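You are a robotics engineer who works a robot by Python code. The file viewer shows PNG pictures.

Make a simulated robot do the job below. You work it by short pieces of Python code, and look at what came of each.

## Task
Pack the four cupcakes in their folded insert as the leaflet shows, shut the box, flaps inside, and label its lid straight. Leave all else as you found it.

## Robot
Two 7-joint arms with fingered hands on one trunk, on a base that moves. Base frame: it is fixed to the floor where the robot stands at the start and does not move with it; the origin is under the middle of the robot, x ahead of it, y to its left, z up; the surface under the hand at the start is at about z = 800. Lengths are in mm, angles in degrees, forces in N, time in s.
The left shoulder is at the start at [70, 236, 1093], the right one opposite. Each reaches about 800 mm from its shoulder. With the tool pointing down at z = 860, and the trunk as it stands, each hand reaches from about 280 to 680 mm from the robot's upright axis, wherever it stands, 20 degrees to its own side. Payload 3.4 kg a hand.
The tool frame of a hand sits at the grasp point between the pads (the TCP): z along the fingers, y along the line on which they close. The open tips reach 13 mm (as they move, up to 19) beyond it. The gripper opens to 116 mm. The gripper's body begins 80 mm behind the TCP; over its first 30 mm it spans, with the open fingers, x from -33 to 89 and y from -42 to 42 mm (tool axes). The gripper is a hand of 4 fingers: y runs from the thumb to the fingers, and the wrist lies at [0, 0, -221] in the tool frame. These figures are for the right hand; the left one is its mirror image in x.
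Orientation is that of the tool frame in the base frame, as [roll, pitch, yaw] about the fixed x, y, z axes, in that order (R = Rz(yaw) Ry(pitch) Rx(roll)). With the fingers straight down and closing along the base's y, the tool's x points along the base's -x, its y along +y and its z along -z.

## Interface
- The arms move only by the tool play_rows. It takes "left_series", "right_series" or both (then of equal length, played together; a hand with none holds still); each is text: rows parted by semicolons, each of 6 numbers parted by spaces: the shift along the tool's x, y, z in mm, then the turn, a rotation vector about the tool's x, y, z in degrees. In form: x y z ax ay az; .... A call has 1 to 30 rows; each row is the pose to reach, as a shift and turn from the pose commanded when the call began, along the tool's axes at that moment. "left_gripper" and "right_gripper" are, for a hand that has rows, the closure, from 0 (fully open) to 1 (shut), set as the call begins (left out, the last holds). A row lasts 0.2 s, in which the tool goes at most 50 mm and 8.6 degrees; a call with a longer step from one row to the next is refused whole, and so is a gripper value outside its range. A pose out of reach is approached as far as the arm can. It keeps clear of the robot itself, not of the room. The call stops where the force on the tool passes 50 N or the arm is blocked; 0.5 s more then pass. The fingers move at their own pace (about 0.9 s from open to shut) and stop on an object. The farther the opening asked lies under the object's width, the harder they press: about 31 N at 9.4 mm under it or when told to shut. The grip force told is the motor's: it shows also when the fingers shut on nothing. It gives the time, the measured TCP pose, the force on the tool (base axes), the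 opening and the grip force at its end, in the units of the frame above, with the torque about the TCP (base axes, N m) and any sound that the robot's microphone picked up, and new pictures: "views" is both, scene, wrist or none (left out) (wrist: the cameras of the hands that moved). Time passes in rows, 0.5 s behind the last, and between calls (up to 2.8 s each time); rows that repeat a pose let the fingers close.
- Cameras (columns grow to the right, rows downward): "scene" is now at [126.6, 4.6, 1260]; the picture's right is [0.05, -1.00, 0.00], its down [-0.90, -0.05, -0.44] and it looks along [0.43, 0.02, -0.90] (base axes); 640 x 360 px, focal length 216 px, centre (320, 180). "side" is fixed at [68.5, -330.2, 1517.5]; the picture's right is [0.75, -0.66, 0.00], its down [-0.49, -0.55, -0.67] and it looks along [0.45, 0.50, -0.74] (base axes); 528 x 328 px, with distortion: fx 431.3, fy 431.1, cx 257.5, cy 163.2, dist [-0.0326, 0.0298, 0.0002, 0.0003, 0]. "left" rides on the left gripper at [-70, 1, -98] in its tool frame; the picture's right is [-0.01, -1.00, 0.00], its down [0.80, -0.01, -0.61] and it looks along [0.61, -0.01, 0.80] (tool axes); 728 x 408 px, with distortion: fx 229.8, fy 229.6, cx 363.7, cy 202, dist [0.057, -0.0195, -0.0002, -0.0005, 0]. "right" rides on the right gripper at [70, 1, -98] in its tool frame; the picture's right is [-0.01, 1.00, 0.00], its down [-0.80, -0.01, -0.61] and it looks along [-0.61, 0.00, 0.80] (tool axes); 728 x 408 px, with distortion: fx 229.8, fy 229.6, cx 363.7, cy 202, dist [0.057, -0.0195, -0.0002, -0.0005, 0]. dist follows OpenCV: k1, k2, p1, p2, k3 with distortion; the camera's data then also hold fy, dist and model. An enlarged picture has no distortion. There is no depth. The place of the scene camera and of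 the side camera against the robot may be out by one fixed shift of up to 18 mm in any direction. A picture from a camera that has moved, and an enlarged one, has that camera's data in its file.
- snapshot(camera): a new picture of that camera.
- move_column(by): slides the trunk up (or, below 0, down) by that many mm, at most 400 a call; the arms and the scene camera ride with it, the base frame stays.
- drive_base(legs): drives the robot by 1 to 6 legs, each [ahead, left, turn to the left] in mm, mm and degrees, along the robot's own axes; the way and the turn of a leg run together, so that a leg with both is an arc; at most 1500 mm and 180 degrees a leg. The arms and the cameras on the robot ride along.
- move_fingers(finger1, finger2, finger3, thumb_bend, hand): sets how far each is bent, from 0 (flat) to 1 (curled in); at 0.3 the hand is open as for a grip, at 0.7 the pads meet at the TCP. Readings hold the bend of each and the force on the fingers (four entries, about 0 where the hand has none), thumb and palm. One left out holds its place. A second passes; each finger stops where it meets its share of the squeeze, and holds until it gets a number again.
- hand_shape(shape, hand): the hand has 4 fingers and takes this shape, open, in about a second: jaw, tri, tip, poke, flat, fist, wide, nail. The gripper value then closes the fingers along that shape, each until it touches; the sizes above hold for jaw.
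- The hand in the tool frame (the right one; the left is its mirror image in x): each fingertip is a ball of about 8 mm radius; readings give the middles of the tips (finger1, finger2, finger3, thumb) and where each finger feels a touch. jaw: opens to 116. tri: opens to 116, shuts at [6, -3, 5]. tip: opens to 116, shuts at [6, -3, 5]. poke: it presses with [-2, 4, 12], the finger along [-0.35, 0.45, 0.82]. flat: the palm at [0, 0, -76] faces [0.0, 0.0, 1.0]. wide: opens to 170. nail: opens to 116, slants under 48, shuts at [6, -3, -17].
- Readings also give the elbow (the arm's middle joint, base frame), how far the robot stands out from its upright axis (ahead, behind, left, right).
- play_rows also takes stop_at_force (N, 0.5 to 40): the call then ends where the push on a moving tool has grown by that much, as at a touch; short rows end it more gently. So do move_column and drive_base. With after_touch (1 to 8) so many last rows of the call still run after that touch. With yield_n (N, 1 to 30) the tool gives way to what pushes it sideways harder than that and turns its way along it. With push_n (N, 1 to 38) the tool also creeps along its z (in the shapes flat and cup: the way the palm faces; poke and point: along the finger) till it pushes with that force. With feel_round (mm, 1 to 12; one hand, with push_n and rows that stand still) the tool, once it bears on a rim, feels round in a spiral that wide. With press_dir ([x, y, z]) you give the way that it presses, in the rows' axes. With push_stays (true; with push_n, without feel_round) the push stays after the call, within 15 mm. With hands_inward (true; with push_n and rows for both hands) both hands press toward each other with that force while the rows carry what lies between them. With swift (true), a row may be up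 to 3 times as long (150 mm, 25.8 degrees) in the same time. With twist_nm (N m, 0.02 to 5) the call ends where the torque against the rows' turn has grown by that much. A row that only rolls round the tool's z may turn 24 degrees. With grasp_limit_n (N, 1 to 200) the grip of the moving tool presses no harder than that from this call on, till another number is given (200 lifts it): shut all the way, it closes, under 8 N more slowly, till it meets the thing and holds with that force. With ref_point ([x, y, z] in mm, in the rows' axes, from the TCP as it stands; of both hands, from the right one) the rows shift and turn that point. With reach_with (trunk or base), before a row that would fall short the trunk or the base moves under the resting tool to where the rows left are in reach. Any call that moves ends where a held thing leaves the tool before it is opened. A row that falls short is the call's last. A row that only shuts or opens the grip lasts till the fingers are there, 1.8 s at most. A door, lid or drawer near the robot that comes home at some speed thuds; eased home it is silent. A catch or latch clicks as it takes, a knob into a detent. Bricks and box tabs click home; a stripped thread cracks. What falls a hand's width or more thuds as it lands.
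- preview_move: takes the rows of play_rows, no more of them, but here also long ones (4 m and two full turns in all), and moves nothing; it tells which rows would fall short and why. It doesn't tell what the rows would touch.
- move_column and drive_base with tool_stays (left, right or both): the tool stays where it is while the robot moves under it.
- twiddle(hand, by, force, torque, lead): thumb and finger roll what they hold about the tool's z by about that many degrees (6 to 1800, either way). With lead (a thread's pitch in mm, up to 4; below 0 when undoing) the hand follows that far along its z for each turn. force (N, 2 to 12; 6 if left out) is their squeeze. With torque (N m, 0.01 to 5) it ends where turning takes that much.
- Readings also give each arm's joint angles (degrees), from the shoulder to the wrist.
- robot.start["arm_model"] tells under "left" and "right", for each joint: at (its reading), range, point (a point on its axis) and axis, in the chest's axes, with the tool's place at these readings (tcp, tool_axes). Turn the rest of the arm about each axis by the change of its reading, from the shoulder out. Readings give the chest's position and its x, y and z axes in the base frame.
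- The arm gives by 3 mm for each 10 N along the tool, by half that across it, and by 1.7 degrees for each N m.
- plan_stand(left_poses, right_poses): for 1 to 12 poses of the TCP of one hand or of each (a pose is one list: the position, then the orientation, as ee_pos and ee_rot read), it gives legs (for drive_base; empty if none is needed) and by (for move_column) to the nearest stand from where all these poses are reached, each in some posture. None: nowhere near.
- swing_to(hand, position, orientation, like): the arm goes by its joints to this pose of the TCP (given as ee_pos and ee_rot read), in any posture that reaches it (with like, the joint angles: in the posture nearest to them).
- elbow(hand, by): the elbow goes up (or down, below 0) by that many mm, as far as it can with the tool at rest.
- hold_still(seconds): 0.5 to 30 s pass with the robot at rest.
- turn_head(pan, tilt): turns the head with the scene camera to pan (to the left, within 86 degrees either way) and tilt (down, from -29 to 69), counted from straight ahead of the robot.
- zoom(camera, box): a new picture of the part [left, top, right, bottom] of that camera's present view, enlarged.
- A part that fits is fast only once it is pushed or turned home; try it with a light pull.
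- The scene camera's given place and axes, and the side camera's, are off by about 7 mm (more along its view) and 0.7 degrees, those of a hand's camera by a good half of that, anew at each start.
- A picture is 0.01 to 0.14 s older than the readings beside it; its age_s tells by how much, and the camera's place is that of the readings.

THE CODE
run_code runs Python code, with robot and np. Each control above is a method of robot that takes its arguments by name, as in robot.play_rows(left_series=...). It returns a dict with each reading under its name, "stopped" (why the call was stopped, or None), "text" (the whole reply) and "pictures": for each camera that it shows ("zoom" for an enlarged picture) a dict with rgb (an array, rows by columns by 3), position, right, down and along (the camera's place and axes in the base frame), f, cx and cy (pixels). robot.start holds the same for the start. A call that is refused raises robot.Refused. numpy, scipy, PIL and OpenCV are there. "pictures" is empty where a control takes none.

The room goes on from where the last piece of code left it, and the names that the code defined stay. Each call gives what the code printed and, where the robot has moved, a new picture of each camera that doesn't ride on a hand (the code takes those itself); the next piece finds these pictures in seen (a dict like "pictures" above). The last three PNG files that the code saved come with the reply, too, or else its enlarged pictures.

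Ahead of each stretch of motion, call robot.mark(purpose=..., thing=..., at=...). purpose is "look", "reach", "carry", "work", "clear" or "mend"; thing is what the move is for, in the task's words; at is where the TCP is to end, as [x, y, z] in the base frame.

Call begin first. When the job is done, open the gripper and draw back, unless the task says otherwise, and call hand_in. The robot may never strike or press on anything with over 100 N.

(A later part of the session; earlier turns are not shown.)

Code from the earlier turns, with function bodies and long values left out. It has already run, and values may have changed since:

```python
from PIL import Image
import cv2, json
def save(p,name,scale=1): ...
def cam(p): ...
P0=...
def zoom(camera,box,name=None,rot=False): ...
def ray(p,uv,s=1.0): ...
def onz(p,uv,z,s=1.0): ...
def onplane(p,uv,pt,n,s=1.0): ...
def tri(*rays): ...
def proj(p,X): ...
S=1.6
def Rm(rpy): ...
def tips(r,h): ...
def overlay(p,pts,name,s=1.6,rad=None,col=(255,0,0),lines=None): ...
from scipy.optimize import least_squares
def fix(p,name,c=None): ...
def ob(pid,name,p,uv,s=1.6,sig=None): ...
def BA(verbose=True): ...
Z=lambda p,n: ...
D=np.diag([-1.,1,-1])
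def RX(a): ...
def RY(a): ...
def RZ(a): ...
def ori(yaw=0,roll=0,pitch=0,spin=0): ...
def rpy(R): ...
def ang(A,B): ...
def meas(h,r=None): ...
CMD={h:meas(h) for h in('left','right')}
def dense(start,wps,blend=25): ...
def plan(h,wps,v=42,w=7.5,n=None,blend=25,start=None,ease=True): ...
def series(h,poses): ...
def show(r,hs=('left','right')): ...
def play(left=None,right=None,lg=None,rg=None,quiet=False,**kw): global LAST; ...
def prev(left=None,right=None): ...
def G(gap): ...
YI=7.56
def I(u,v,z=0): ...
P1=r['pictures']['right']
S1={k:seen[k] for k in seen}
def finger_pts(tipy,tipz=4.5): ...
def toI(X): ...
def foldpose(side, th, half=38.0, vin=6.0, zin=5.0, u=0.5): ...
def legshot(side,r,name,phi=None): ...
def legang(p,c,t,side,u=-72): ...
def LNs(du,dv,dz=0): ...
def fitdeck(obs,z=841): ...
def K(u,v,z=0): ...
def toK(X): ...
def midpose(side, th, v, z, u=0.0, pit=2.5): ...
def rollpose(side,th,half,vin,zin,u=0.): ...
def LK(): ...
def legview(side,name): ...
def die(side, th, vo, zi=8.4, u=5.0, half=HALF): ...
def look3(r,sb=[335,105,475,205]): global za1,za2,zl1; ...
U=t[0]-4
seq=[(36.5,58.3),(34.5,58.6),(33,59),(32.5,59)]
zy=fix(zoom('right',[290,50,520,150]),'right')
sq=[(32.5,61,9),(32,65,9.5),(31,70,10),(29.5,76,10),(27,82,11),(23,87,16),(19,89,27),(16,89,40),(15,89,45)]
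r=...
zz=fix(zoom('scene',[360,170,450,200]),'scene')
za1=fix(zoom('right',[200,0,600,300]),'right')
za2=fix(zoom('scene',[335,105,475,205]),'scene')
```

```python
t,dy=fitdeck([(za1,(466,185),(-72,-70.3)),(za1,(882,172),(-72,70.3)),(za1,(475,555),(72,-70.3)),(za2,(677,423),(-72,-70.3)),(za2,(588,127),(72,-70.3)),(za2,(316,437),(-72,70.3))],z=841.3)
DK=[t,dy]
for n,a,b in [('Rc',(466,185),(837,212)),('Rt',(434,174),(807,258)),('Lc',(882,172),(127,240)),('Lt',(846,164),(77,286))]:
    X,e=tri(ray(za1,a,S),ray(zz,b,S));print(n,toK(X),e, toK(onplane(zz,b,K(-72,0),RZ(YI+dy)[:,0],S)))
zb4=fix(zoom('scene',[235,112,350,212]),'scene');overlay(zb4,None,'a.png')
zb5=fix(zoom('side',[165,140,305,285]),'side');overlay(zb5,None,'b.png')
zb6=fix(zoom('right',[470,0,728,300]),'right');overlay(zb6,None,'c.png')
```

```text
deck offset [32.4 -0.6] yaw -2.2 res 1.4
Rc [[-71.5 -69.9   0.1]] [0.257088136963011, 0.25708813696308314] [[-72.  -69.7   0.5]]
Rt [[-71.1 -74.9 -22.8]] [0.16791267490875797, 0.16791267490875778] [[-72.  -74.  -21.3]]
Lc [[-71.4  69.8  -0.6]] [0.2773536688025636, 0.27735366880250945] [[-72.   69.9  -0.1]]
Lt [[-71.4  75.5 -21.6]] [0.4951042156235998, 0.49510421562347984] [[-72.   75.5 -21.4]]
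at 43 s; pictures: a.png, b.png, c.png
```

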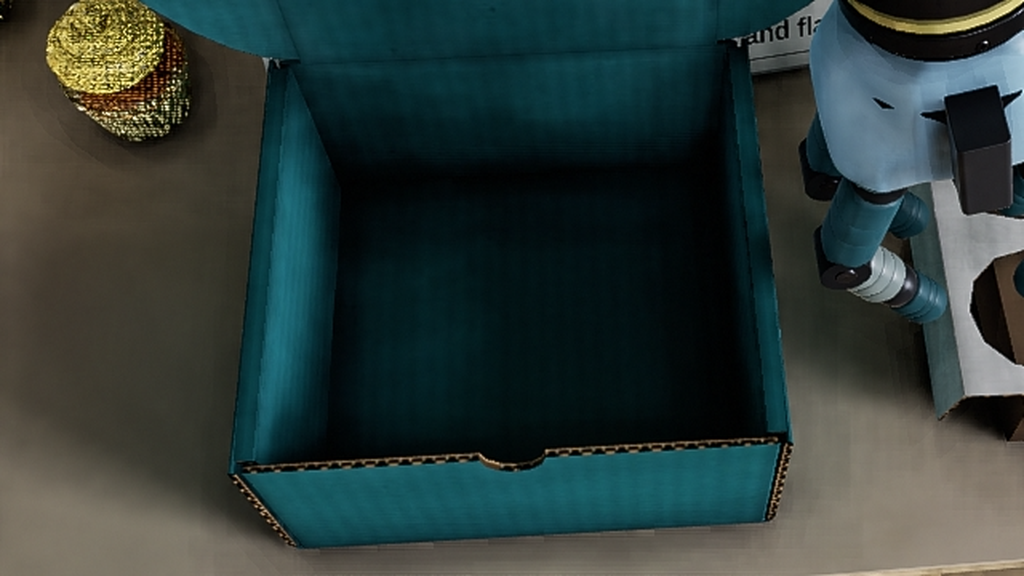

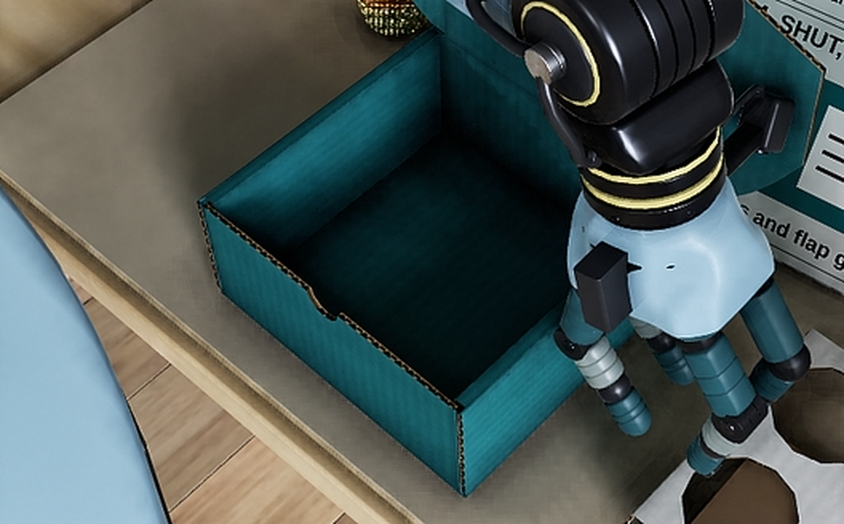

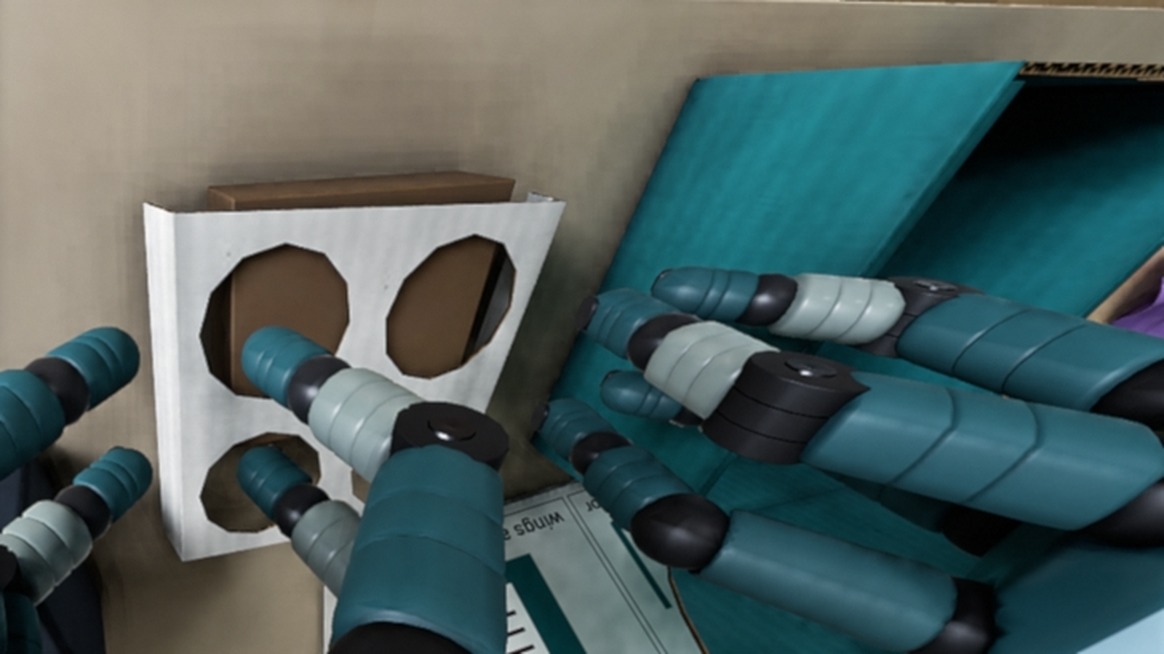

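```python
def T3(*a):
    X,e=tri(*[ray(p,uv,S) for p,uv in a]);return X,np.round(e,1)
print('FRt',T3((zb4,(793,443)),(zb5,(461,408)),(zb6,(1023,61))))
print('FRb',T3((zb4,(771,521)),(zb5,(465,497)),(zb6,(697,79))))
print('FLt',T3((zb4,(231,475)),(zb5,(199,203))))
print('FLb',T3((zb4,(296,548)),(zb5,(223,293))))
for z in (891,893):
  c={k:onz(zb4,uv,z,S) for k,uv in dict(FLo=(231,473),FRo=(793,441),FLi=(255,461),FRi=(767,433),RLo=(268,60),RLi=(288,62),RRo=(747,42),RRi=(729,45),fwL=(243,468),fwR=(780,440),hL=(301,61),hR=(716,46)).items()}
  d=(c['FLo']-c['FRo']);y1=np.degrees(np.arctan2(-d[0],d[1]));d=c['RLo']-c['FLo']+c['RRo']-c['FRo'];y2=np.degrees(np.arctan2(d[1],d[0]))
  C=(c['FLo']+c['FRo']+c['RLo']+c['RRo'])/4;print(z,C,y1,y2)
  for k,v in c.items(): print('  ',k,RZ((y1+y2)/2).T@(v-C))
print('floor RL',onz(zb4,(341,188),813,S),'FL',onz(zb5,(441,133),813,S))
```

```text
FRt (array([280.5, -31.7, 891.5]), array([2. , 2.6, 1. ]))
FRb (array([280.4, -31.4, 810.6]), array([0.5, 0.5, 0.3]))
FLt (array([258.7, 152.6, 889.9]), array([0.3, 0.3]))
FLb (array([260.4, 153.8, 807.1]), array([0., 0.]))
891 [354.9  69.7 891. ] 6.558981487375861 6.795711085694363
   FLo [-86.1  93.2   0. ]
   FRo [-86.4 -93.5   0. ]
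   FLi [-82.2  85.6   0. ]
   FRi [-83.  -85.1   0. ]
   RLo [87.7 94.   0. ]
   RLi [86.2 86.1  0. ]
   RRo [ 84.8 -93.6   0. ]
   RRi [ 83.8 -86.4   0. ]
   fwL [-84.5  89.3   0. ]
   fwR [-85.8 -89.2   0. ]
   hL [86.4 81.1  0. ]
   hR [ 83.6 -81.3   0. ]
893 [353.7  69.4 893. ] 6.5589814873758945 6.795711085694363
   FLo [-85.6  92.7   0. ]
   FRo [-86. -93.   0.]
   FLi [-81.8  85.1   0. ]
   FRi [-82.5 -84.7   0. ]
   RLo [87.2 93.5  0. ]
   RLi [85.7 85.6  0. ]
   RRo [ 84.4 -93.1   0. ]
   RRi [ 83.3 -85.9   0. ]
   fwL [-84.1  88.9   0. ]
   fwR [-85.4 -88.7   0. ]
   hL [85.9 80.6  0. ]
   hR [ 83.1 -80.8   0. ]
floor RL [425.8 162.4 813. ] FL [422.4 159.7 813. ]
at 43 s; pictures: none, as the robot has not moved
```

```python
YB=6.6
def B(u,v,z=0): return np.array([355.5,69.8,810.])+RZ(YB)@np.array([u,v,z])
def toB(X): return (np.atleast_2d(X)-B(0,0))@RZ(YB)
# top-down maps at cupcake mid height from the start pictures and the present ones
def topmap(p,z=840):
    xs=np.arange(850,200,-1.5);ys=np.arange(800,-500,-1.5);X,Y=np.meshgrid(xs,ys,indexing='ij')
    uv=proj(p,np.stack([X.ravel(),Y.ravel(),np.full(X.size,z)],1)).astype(np.float32)
    return cv2.remap(p['rgb'],uv[:,0].reshape(X.shape),uv[:,1].reshape(X.shape),cv2.INTER_LINEAR)
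m=np.vstack([topmap(fix(S1['scene'],'scene')),topmap(fix(S1['side'],'side'))]);Image.fromarray(m).save('a.png')
m=np.vstack([topmap(fix(P1,'right')),topmap(fix(P0['left'],'left'))]);Image.fromarray(m).save('b.png')
zc1=zoom('scene',[400,45,470,100],'c.png')
```

```text
at 43 s; pictures: a.png, b.png, c.png
```

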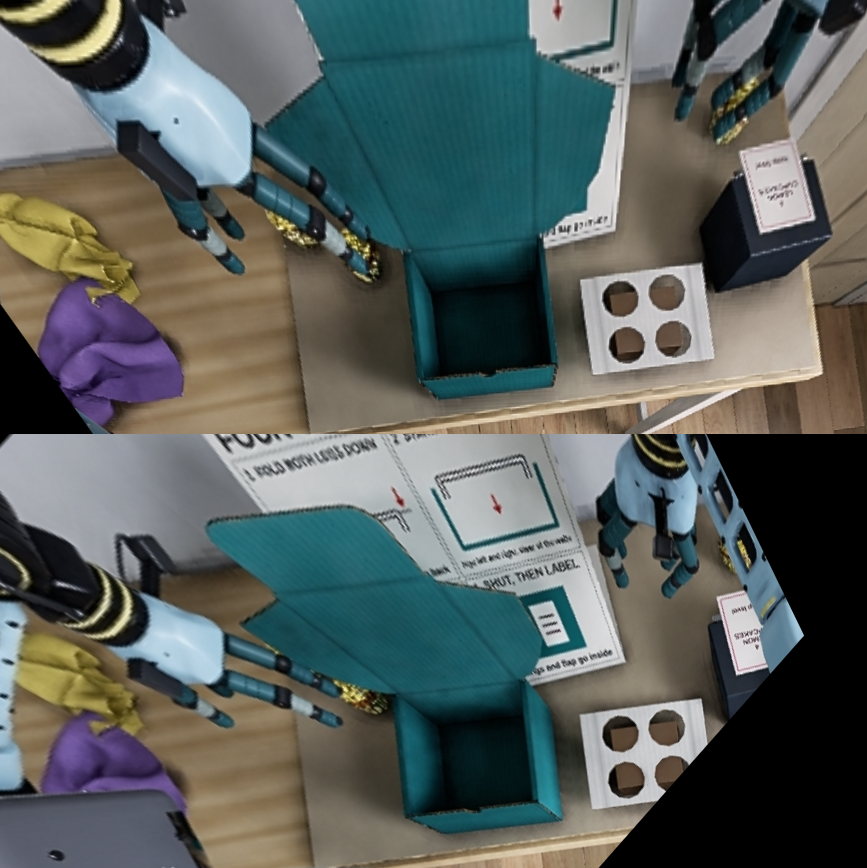

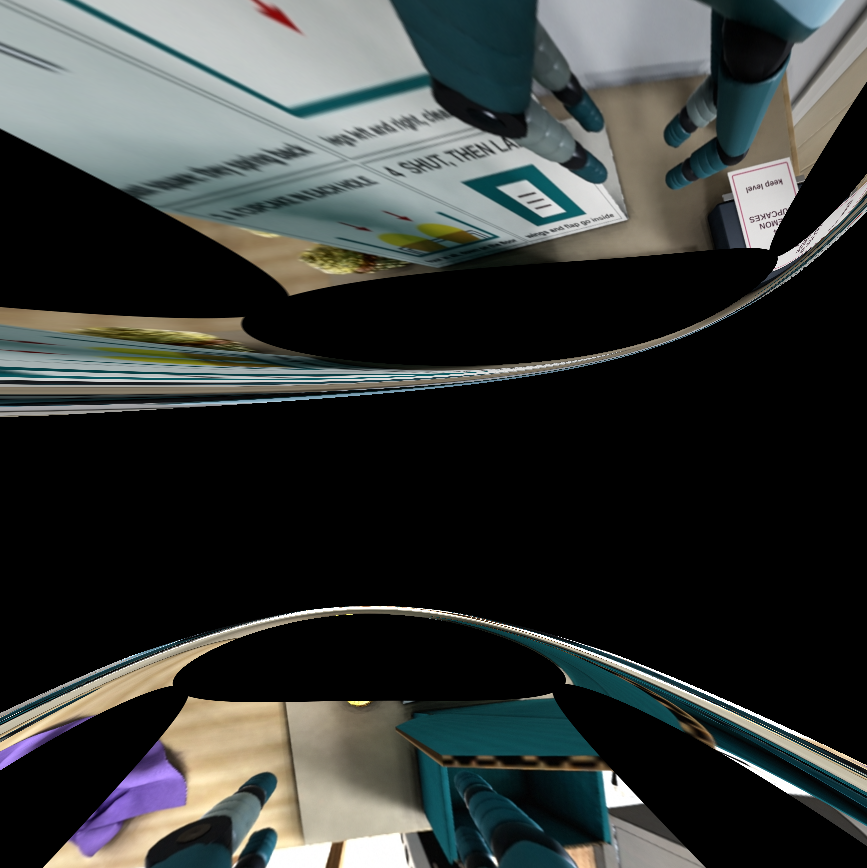

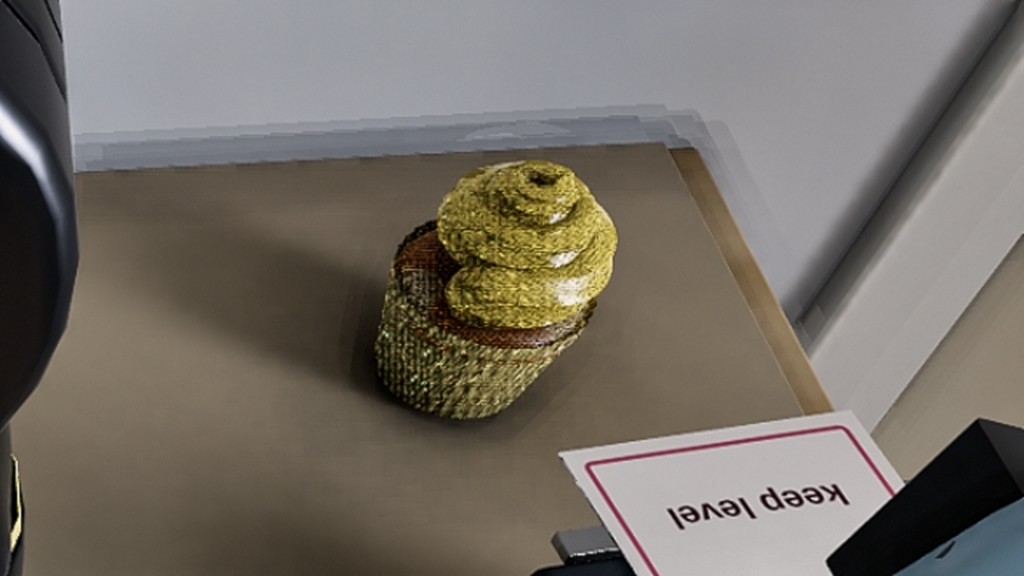

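```python
YK=YI+DK[1]
def hold4(u,z,yaw=None,pit=8,v=0.,frame=None):
    # (u,v,z): midpoint of the two front fingertips, deck frame
    R=RZ(YK if yaw is None else yaw)@RY(pit)@D; return (K(u,v,z)-R@np.array([19,0,4.5]),R)
wl=[(I(-8,76,80),ori(YI,-12),20),(np.array([318.,-10,968]),ori(25,-6),45),(np.array([310.,190,975]),ori(85),60),(np.array([340.,330,978]),ori(130),50),(np.array([405.,345,975]),ori(160))]
pl=plan('left',wl,v=44,w=8.3);print(len(pl))
pr=[CMD['right']]*2+plan('right',[(I(12,-45,52),ori(YK,6,4),20),hold4(-15,26)],v=16,w=4)
prev(left=pl,right=pr+[pr[-1]]*(len(pl)-len(pr)))
print([np.round(p[0]).tolist() for p in pl])
```

```text
22
every row is in reach
left fingertips at the last pose, as now bent (base frame): [[378.0, 332.0, 972.0], [414.0, 319.0, 971.0], [428.0, 357.0, 971.0], [393.0, 369.0, 971.0]]
right fingertips at the last pose, as now bent (base frame): [[384.0, -148.0, 865.0], [422.0, -146.0, 860.0], [426.0, -186.0, 860.0], [388.0, -189.0, 865.0]]
[[359.0, -96.0, 902.0], [347.0, -82.0, 928.0], [333.0, -47.0, 948.0], [322.0, -13.0, 962.0], [318.0, 16.0, 968.0], [316.0, 43.0, 970.0], [315.0, 69.0, 971.0], [314.0, 96.0, 972.0], [313.0, 122.0, 973.0], [312.0, 148.0, 974.0], [313.0, 174.0, 974.0], [315.0, 200.0, 975.0], [318.0, 225.0, 976.0], [323.0, 250.0, 976.0], [328.0, 275.0, 977.0], [334.0, 298.0, 977.0], [343.0, 317.0, 977.0], [355.0, 330.0, 977.0], [371.0, 337.0, 977.0], [388.0, 341.0, 976.0], [400.0, 344.0, 975.0], [405.0, 345.0, 975.0]]
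at 43 s; pictures: scene, side
```

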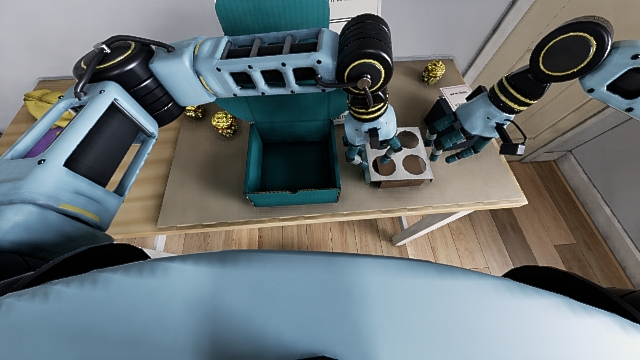

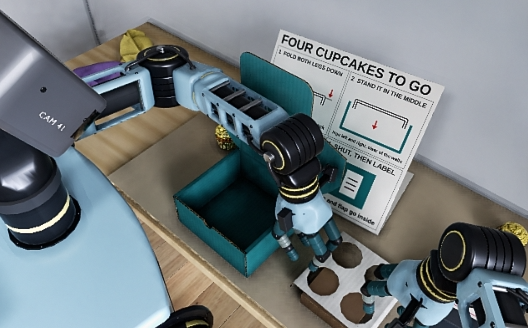

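```python
robot.mark(purpose='reach',thing='insert (right hand); cupcakes (left hand)',at=hold4(-15,6)[0].round().tolist())
r=play(left=pl,right=pr,rg=G(49),lg=G(70))
print(toK(tips(r,'right')))
RL2=r
PL2=fix(robot.snapshot(camera='left')['pictures']['left'],'left');overlay(PL2,tips(r,'left'),'a.png',rad=8)
za1=fix(zoom('right',[150,0,600,300]),'right');overlay(za1,tips(r,'right'),'b.png',rad=8,lines=LK())
zc2=fix(zoom('scene',[160,70,260,145]),'scene');overlay(zc2,None,'c.png')
```

```text
t 48.4 stopped: None
  left pos [405.7, 344.1, 975.6] rot [-179.8, -0.4, -19.8] F [-0.1, -0.1, 0.0] gap 69.8 grip 0.1 ff [0.0, 0.0, 0.0, 0.0, 0.1, 0.1] | err [ 0.7 -0.9  0.6] 0.5
    q [88.2, 77.7, -69.3, 114.4, -82.6, 107.1, 107.8] elbow [154.8, 498.9, 1105.1]
  right pos [408.2, -169.0, 864.6] rot [179.4, -8.7, -174.7] F [0.2, 0.0, 0.4] gap 48.5 grip 0.0 ff [0.0, 0.1, 0.0, 0.0, 0.0, 0.0] | err [ 1.6 -3.1 -4.2] 0.9
    q [93.7, 48.6, -96.2, 111.0, 98.5, -90.2, -33.3] elbow [271.6, -424.9, 1108.2]
  extra: ["left joints allow a turn about the tool's z of: [280.0, -60.0]", "right joints allow a turn about the tool's z of: [210.0, -140.0]"]
[[-13.9  28.4  21.8]
 [ 22.3  28.4  15.6]
 [ 23.5 -34.7  16.7]
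 [-14.  -34.6  20.8]]
at 48 s; pictures: scene, side, a.png, b.png, c.png
```

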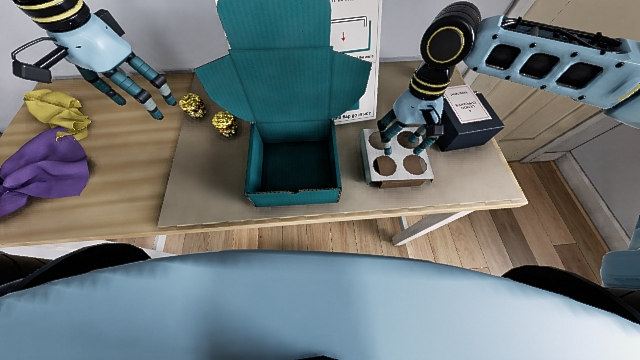

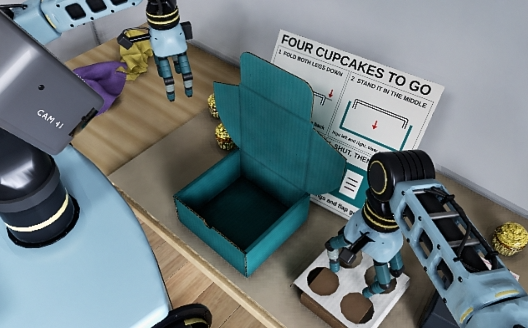

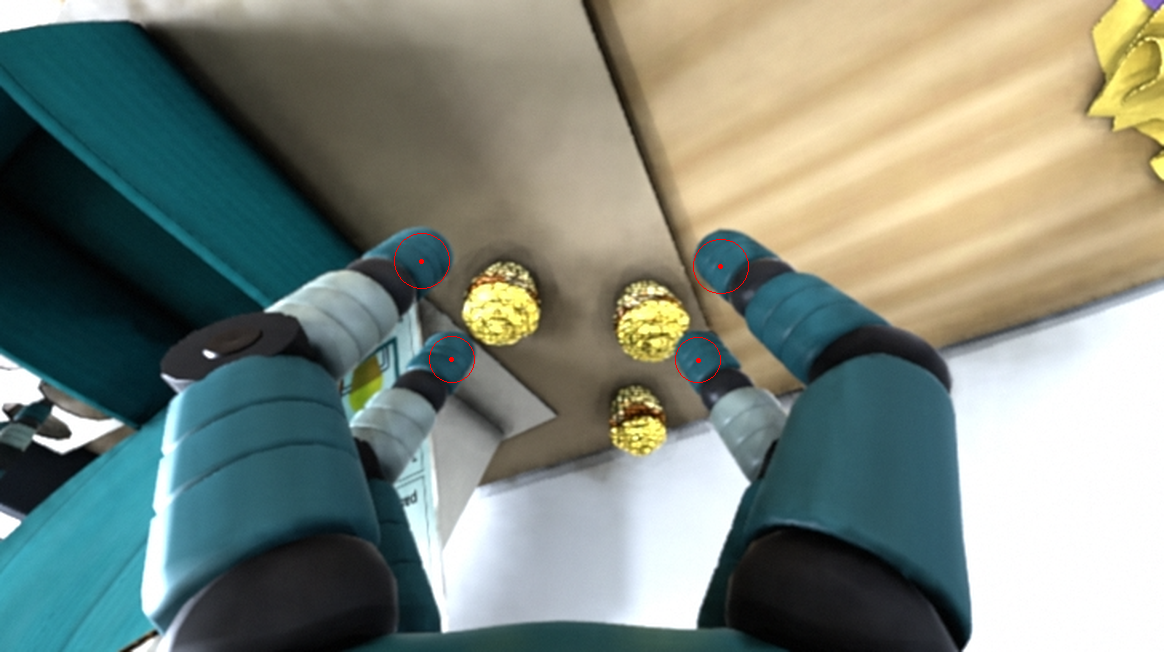

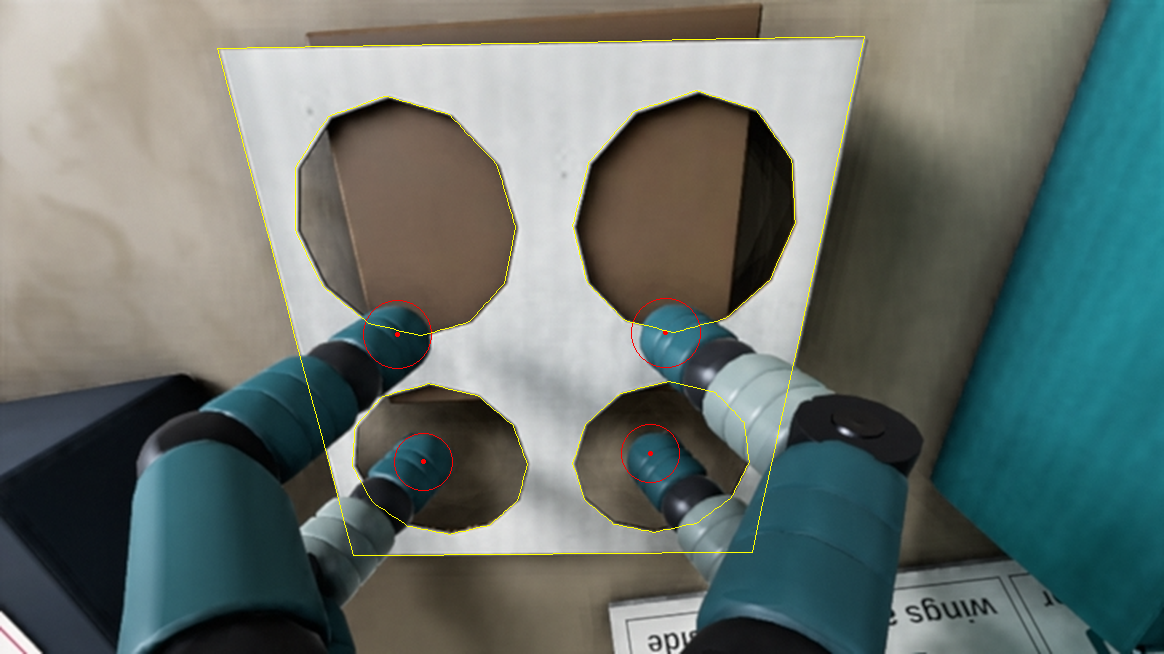

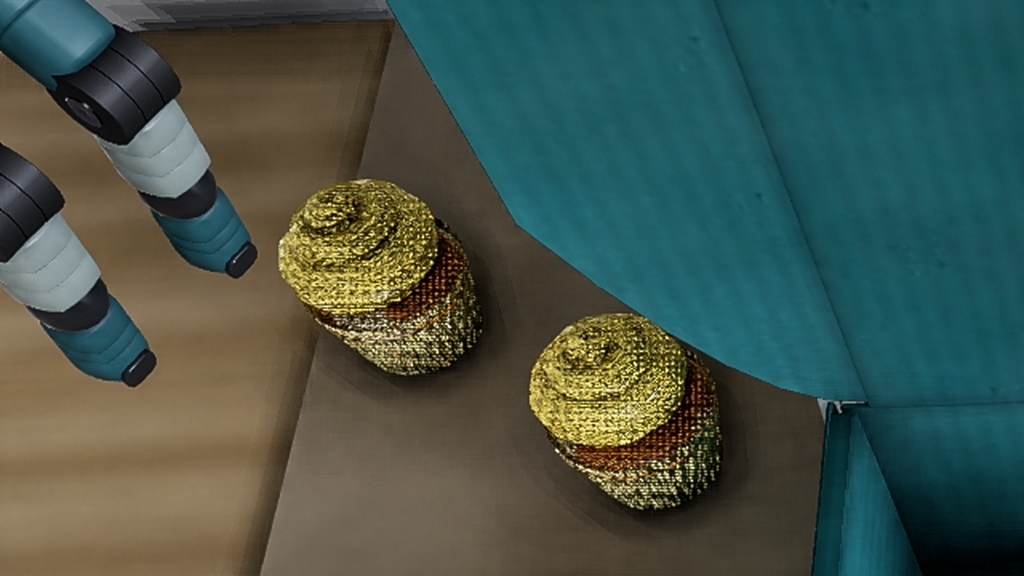

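```python
CMD['right']=meas('right')
robot.mark(purpose='reach',thing='insert',at=hold4(24,-9)[0].round().tolist())
seq=[(-15.5,17,0),(-16,10,0),(-16,6.2,0),(-14,5.8,.3),(-8,5.8,1),(-1,5.8,1.8),(6,5.8,2.7),(12,5.8,3.5),(17,5,4.2),(20.5,2.2,4.7),(23,-2.5,5),(24.1,-7,5),(24.1,-9,5)]
r=play(right=[hold4(u,z,YK+y,pit=8) for u,z,y in seq])
print(toI(tips(r,'right')))
za1=fix(zoom('right',[150,0,600,300]),'right');overlay(za1,tips(r,'right'),'a.png',rad=8)
za2=fix(zoom('scene',[335,90,475,195]),'scene');overlay(za2,tips(r,'right'),'b.png',rad=8)
za3=fix(zoom('side',[285,205,445,328]),'side');overlay(za3,tips(r,'right'),'c.png',rad=8)
```

```text
t 51.6 stopped: None
  right pos [438.4, -157.9, 847.0] rot [178.8, -8.8, -168.8] F [-9.3, -1.3, 27.6] gap 49.2 grip 0.0 ff [24.5, 0.1, 0.1, 0.0, 1.4, 0.0] | err [-6.9  2.7 13.2] 1.6
    q [92.2, 42.1, -97.9, 100.5, 97.9, -88.5, -43.3] elbow [291.2, -398.6, 1098.2]
  extra: ['right_touch: [[21.0, 34.5, 12.0], -, -, [13.2, -31.1, 9.0]]', "right joints allow a turn about the tool's z of: [210.0, -130.0]"]
[[ 48.5  33.7   6. ]
 [ 83.9  35.7  -1.7]
 [ 89.2 -27.2  -1.3]
 [ 52.2 -31.3   2.9]]
at 52 s; pictures: scene, side, a.png, b.png, c.png
```

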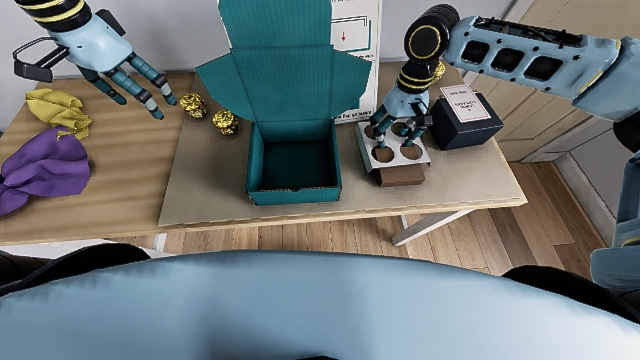

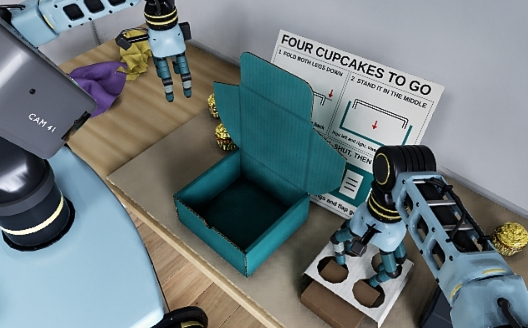

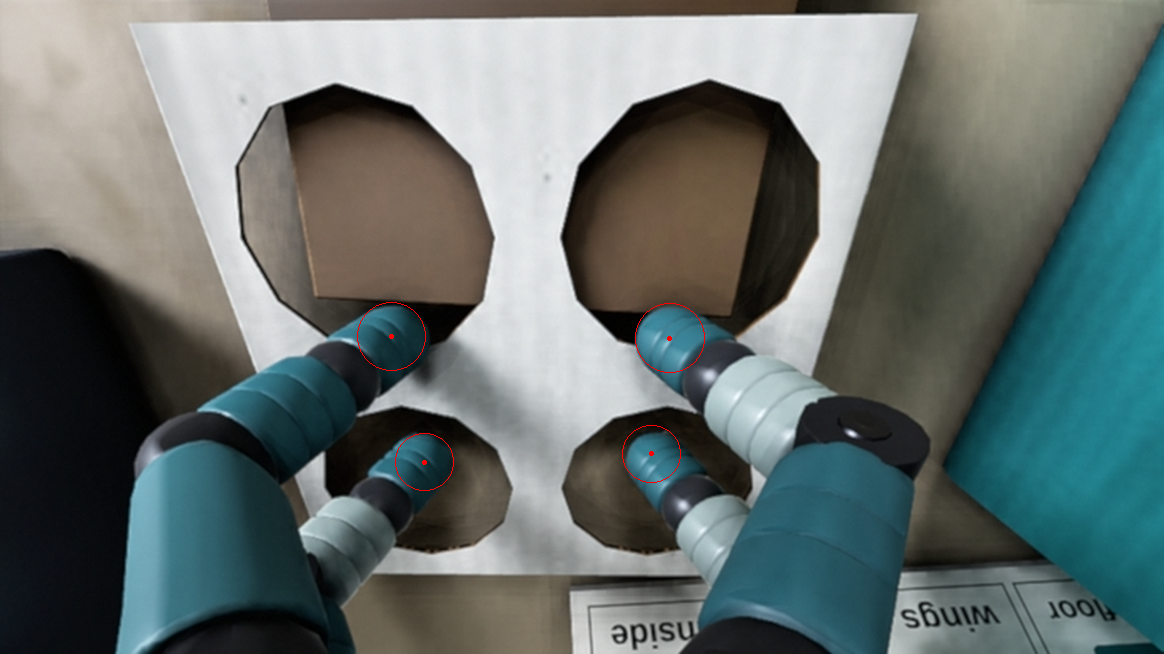

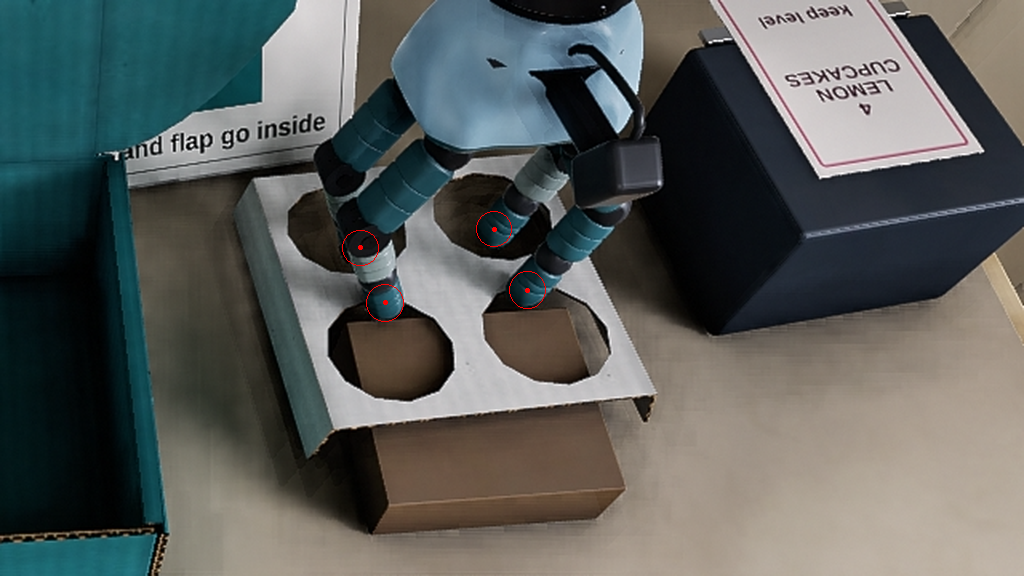

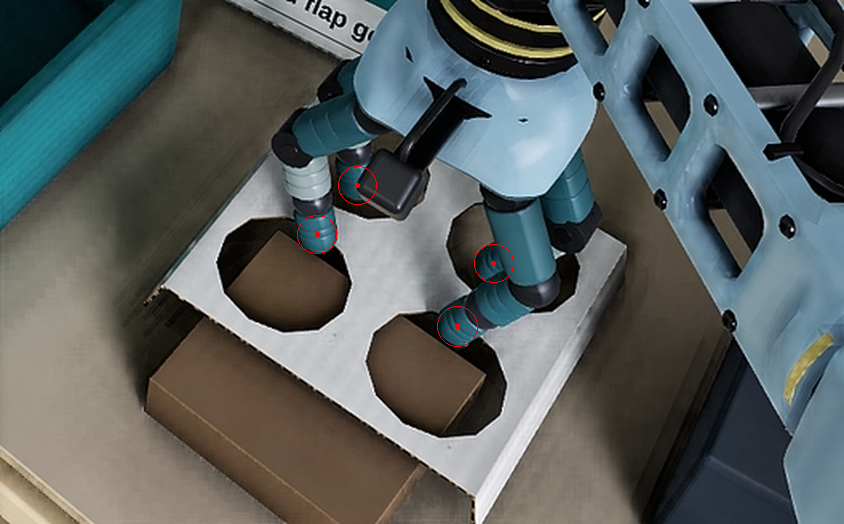

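```python
robot.mark(purpose='mend',thing='insert',at=hold4(24.5,6)[0].round().tolist())
r=play(right=[hold4(u,z,YK+5,pit=8) for u,z in[(22.5,-3),(21.5,4),(22.5,7),(24,6.5)]])
print(toI(tips(r,'right')))
za1=fix(zoom('right',[150,0,600,300]),'right');overlay(za1,tips(r,'right'),'a.png',rad=8)
za2=fix(zoom('scene',[335,90,475,195]),'scene');overlay(za2,tips(r,'right'),'b.png',rad=8)
```

```text
t 52.9 stopped: None
  right pos [442.1, -158.4, 851.3] rot [-179.9, -7.9, -169.6] F [-1.2, -0.9, -0.4] gap 49.0 grip 0.1 ff [0.0, 0.0, 0.0, 0.0, 0.1, 0.0] | err [-3.1  2.2  2. ] 0.1
    q [93.1, 42.4, -97.7, 101.9, 96.9, -89.3, -41.5] elbow [291.7, -399.2, 1104.1]
  extra: ["right joints allow a turn about the tool's z of: [210.0, -130.0]"]
[[ 51.8  33.7   8. ]
 [ 88.   34.4   2.2]
 [ 92.5 -28.6   4. ]
 [ 55.5 -32.2   7.7]]
at 53 s; pictures: scene, side, a.png, b.png
```

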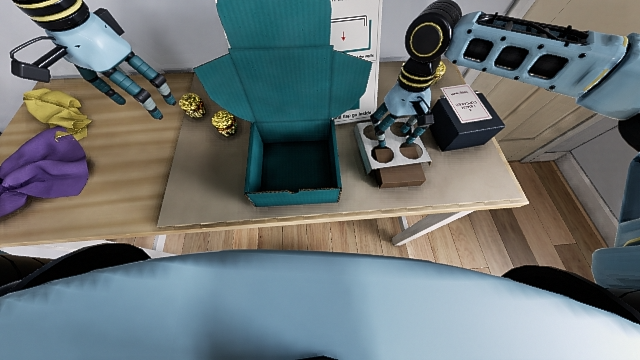

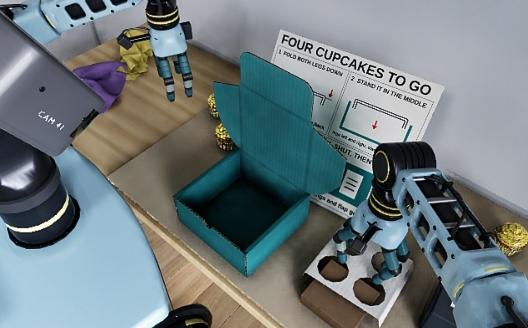

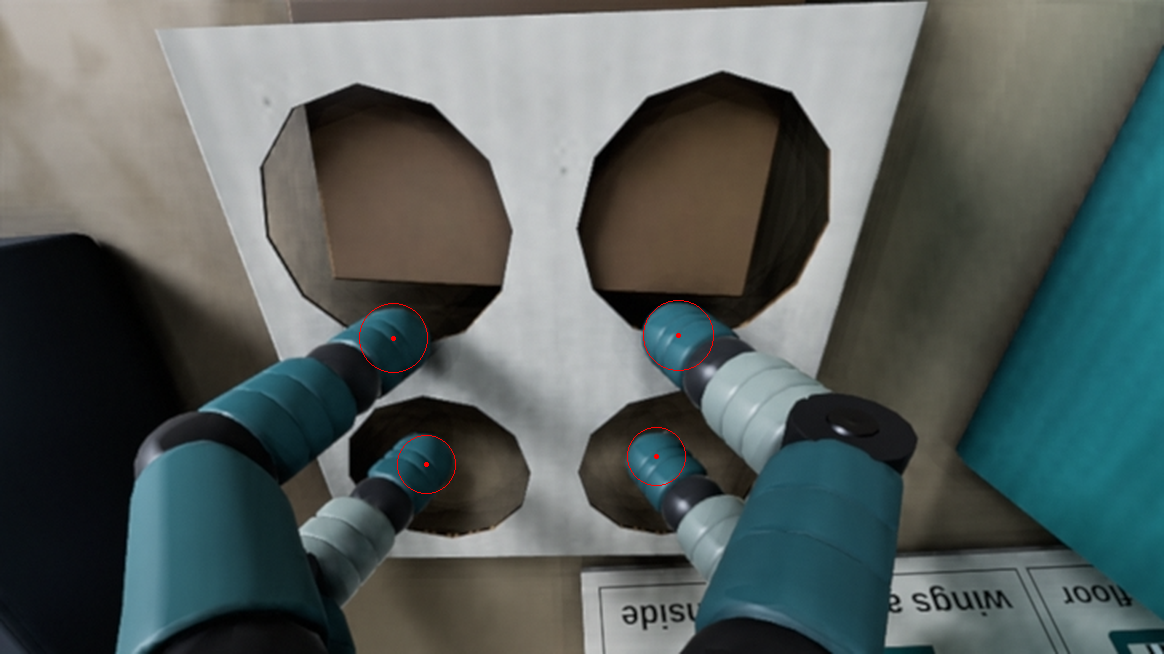

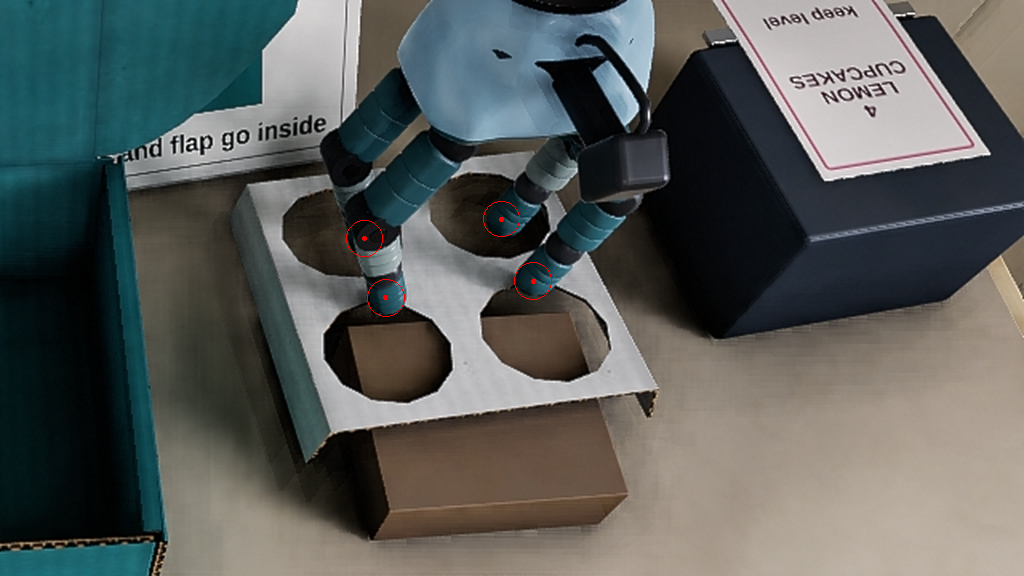

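```python
def fit6(obs,x0):
    def pose(x): return I(0,0)+RZ(YI)@x[:3], RZ(YI+x[5])@RY(x[4])@RX(x[3])
    def res(x):
        c,R=pose(x);return np.concatenate([(proj(p,c+R@np.array(m,float))[0]-((np.array(uv)+.5)/S-.5))/p['f']*np.linalg.norm(c-p['position']) for p,uv,m in obs])
    s=least_squares(res,x0);print('fit',s.x,'res',np.abs(s.fun).max().round(1));return pose(s.x)
hv=lambda a,b,t:(a+27.8*np.cos(np.radians(t)),b+27.8*np.sin(np.radians(t)),0)
c,Rk=fit6([(za1,(156,29),(-72,-70.3,0)),(za1,(926,1),(-72,70.3,0)),(za1,(357,83),hv(-35,-35,180)),(za1,(722,71),hv(-35,35,180)),(za1,(512,231),hv(-35,-35,90)),(za1,(577,228),hv(-35,35,-90)),(za1,(530,473),hv(35,-35,90)),(za1,(579,470),hv(35,35,-90)),(za1,(422,396),hv(35,-35,180)),(za1,(452,536),hv(35,-35,0)),
 (za2,(658,388),(-72,-70.3,0)),(za2,(329,432),(-72,70.3,0)),(za2,(244,185),(72,70.3,0))],[65,0,-2,0,6,2])
print((tips(r,'right')-c)@Rk)
print('rear-left foot',c+Rk@np.array([72,75.5,-22]),'rear-left',c+Rk@np.array([72,70,0]))
print('leaflet edge',onz(za2,(130,190),811,S),onz(za2,(240,172),811,S),onz(za1,(582,570),811,S),onz(za1,(1050,548),811,S))
```

```text
fit [66.2  4.2 -3.6  0.   6.5  4. ] res 1.2
[[-13.5  30.4  10.1]
 [ 23.   28.6   8.4]
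 [ 23.  -34.5  10.3]
 [-14.3 -35.6   9.7]]
rear-left foot [487.7 -69.3 807.5] rear-left [491.2 -74.2 829.4]
leaflet edge [501.4 -20.4 811. ] [515.7 -74.7 811. ] [ 527.6 -129.3  811. ] [483.9  45.1 811. ]
at 53 s; pictures: none, as the robot has not moved
```

```python
robot.mark(purpose='reach',thing='insert',at=(meas('right')[0]+RZ(YI)@np.array([7.5,2.6,-18])).round().tolist())
p0,R0=CMD['right']
r=play(right=[(p0+RZ(YI)@np.array(d),R0) for d in[(0,2,-2.5),(0.5,2.6,-4.7),(3.5,2.6,-5.3),(6.5,2.6,-6.5),(8,2.6,-10),(8,2.6,-15),(8,2.6,-17.5)]],stop_at_force=6)
print(toI(tips(r,'right')))
za1=fix(zoom('right',[130,0,620,300]),'right');overlay(za1,tips(r,'right'),'a.png',rad=8)
za2=fix(zoom('scene',[335,90,475,195]),'scene');overlay(za2,tips(r,'right'),'b.png',rad=8)
```

```text
t 54.8 stopped: stopped in row 7 (right hand): the force on the tool changed by as much as was asked; the commanded pose now lies on the row's line, as far along as the tool got
  right pos [448.5, -156.3, 846.6] rot [-179.9, -7.9, -169.6] F [0.6, 0.3, 0.1] gap 48.6 grip 0.0 ff [0.0, 0.0, 0.0, 0.0, 0.0, 0.0] | err [0. 0. 0.] 0.0
    q [92.2, 41.0, -97.5, 99.9, 96.3, -89.0, -42.1] elbow [295.9, -395.9, 1099.5]
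  extra: ["right joints allow a turn about the tool's z of: [210.0, -130.0]", "stopped in row 7 (right hand): the force on the tool changed by as much as was asked; the commanded pose now lies on the row's line, as far along as the tool got"]
[[ 58.4  34.9   3.3]
 [ 94.6  35.6  -2.5]
 [ 99.2 -27.3  -0.7]
 [ 61.4 -31.4   3.5]]
at 55 s; pictures: scene, side, a.png, b.png
```

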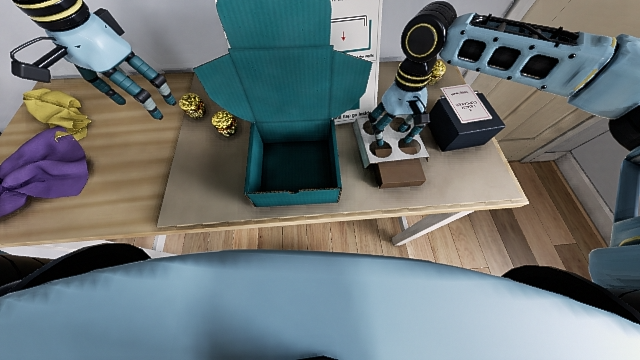

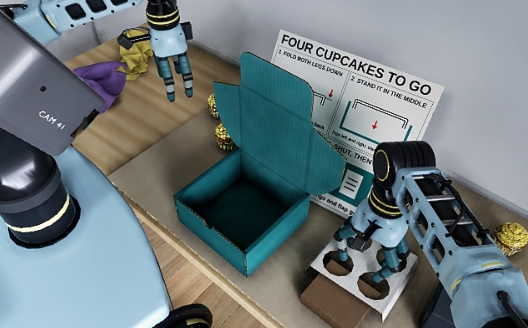

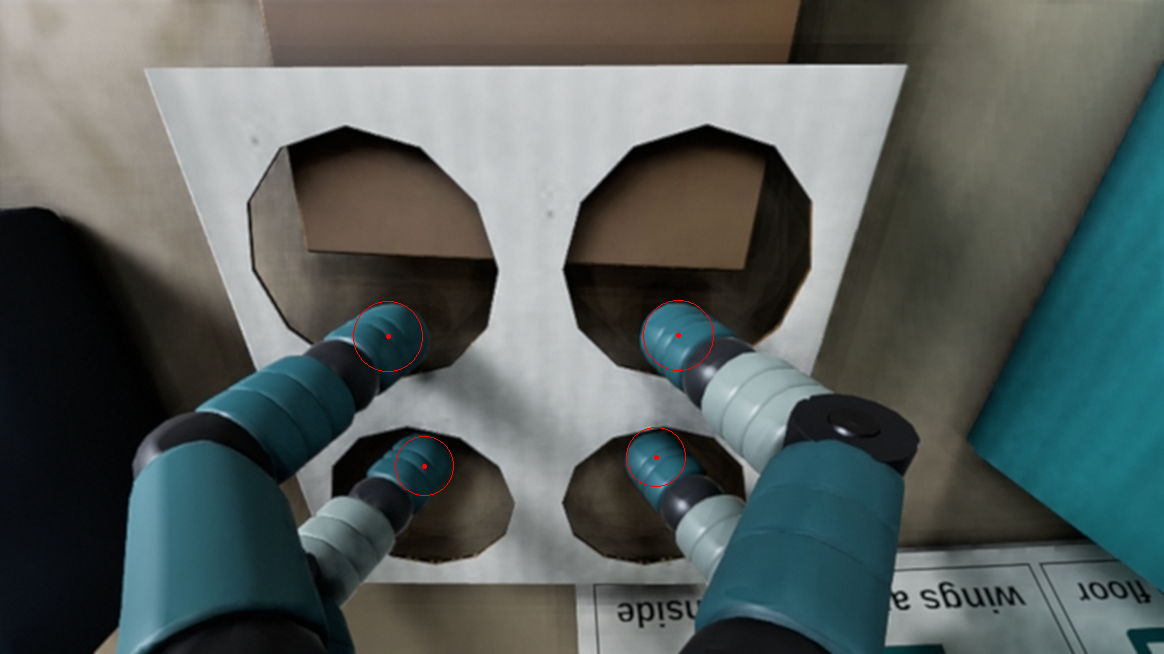

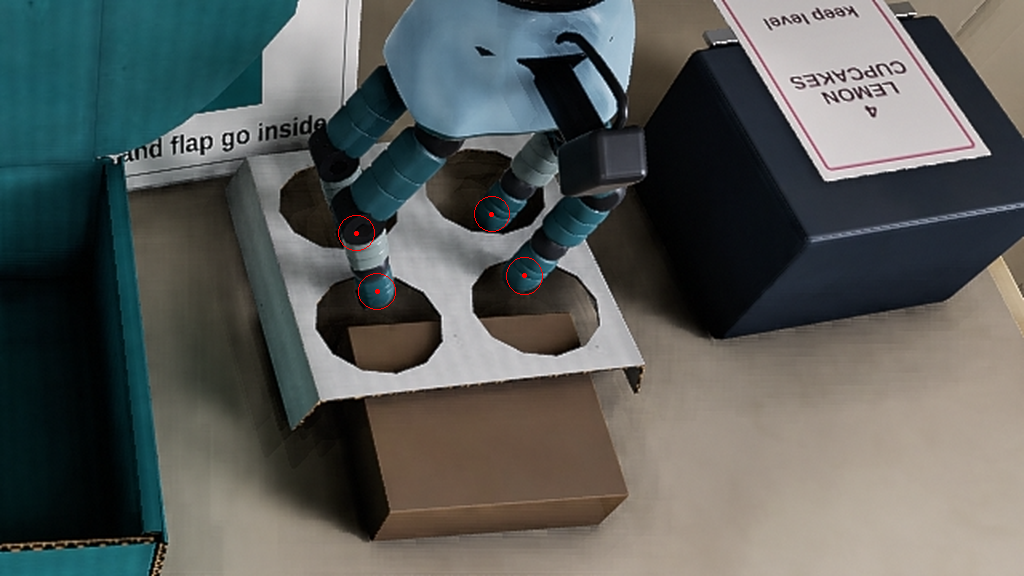

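```python
c,Rk=fit6([(za1,(145,69),(-72,-70.3,0)),(za1,(907,65),(-72,70.3,0)),(za1,(346,125),hv(-35,-35,180)),(za1,(707,124),hv(-35,35,180)),(za1,(498,270),hv(-35,-35,90)),(za1,(563,270),hv(-35,35,-90)),(za1,(515,503),hv(35,-35,90)),(za1,(562,502),hv(35,35,-90)),(za1,(437,563),hv(35,-35,0)),
 (za2,(644,364),(-72,-70.3,0)),(za2,(320,401),(-72,70.3,0)),(za2,(243,158),(72,70.3,0))],[80,0,-2,0,6,2])
tk=(tips(r,'right')-c)@Rk;print(tk,tk.mean(0))
print('rear-left foot',c+Rk@np.array([72,75.5,-22]))
d=Rk@(np.array([0,0,-8.])-tk.mean(0));print(d)
p0,R0=CMD['right']
r=play(right=[(p0+np.array([d[0],d[1],d[2]*f]),R0) for f in(.15,.5,.85,1)],stop_at_force=5)
print((tips(r,'right')-c)@Rk)
za1=fix(zoom('right',[130,0,620,300]),'right');overlay(za1,tips(r,'right'),'a.png',rad=8)
za2=fix(zoom('scene',[335,90,475,195]),'scene');overlay(za2,tips(r,'right'),'b.png',rad=8)
```

```text
fit [81.3  2.5 -5.4 -0.1  5.7  2.6] res 1.7
[[-22.2  33.5   6.6]
 [ 14.4  32.5   4.4]
 [ 15.9 -30.6   6.3]
 [-22.2 -32.9   6.6]] [-3.5  0.6  6. ]
rear-left foot [505.3 -70.3 806.4]
[  2.2  -0.3 -14.2]
t 56.0 stopped: None
  right pos [451.4, -155.7, 832.3] rot [-179.9, -7.9, -169.6] F [-0.2, -0.2, -0.1] gap 48.6 grip 0.0 ff [0.0, 0.1, 0.0, 0.0, 0.1, 0.1] | err [ 0.7  0.9 -0.1] 0.0
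    q [90.6, 40.2, -98.1, 98.5, 95.0, -87.6, -42.6] elbow [296.0, -392.9, 1094.5]
  extra: ["right joints allow a turn about the tool's z of: [210.0, -130.0]"]
[[-17.8  33.6  -7.4]
 [ 18.8  32.6  -9.5]
 [ 20.3 -30.5  -7.7]
 [-17.8 -32.8  -7.3]]
at 56 s; pictures: scene, side, a.png, b.png
```

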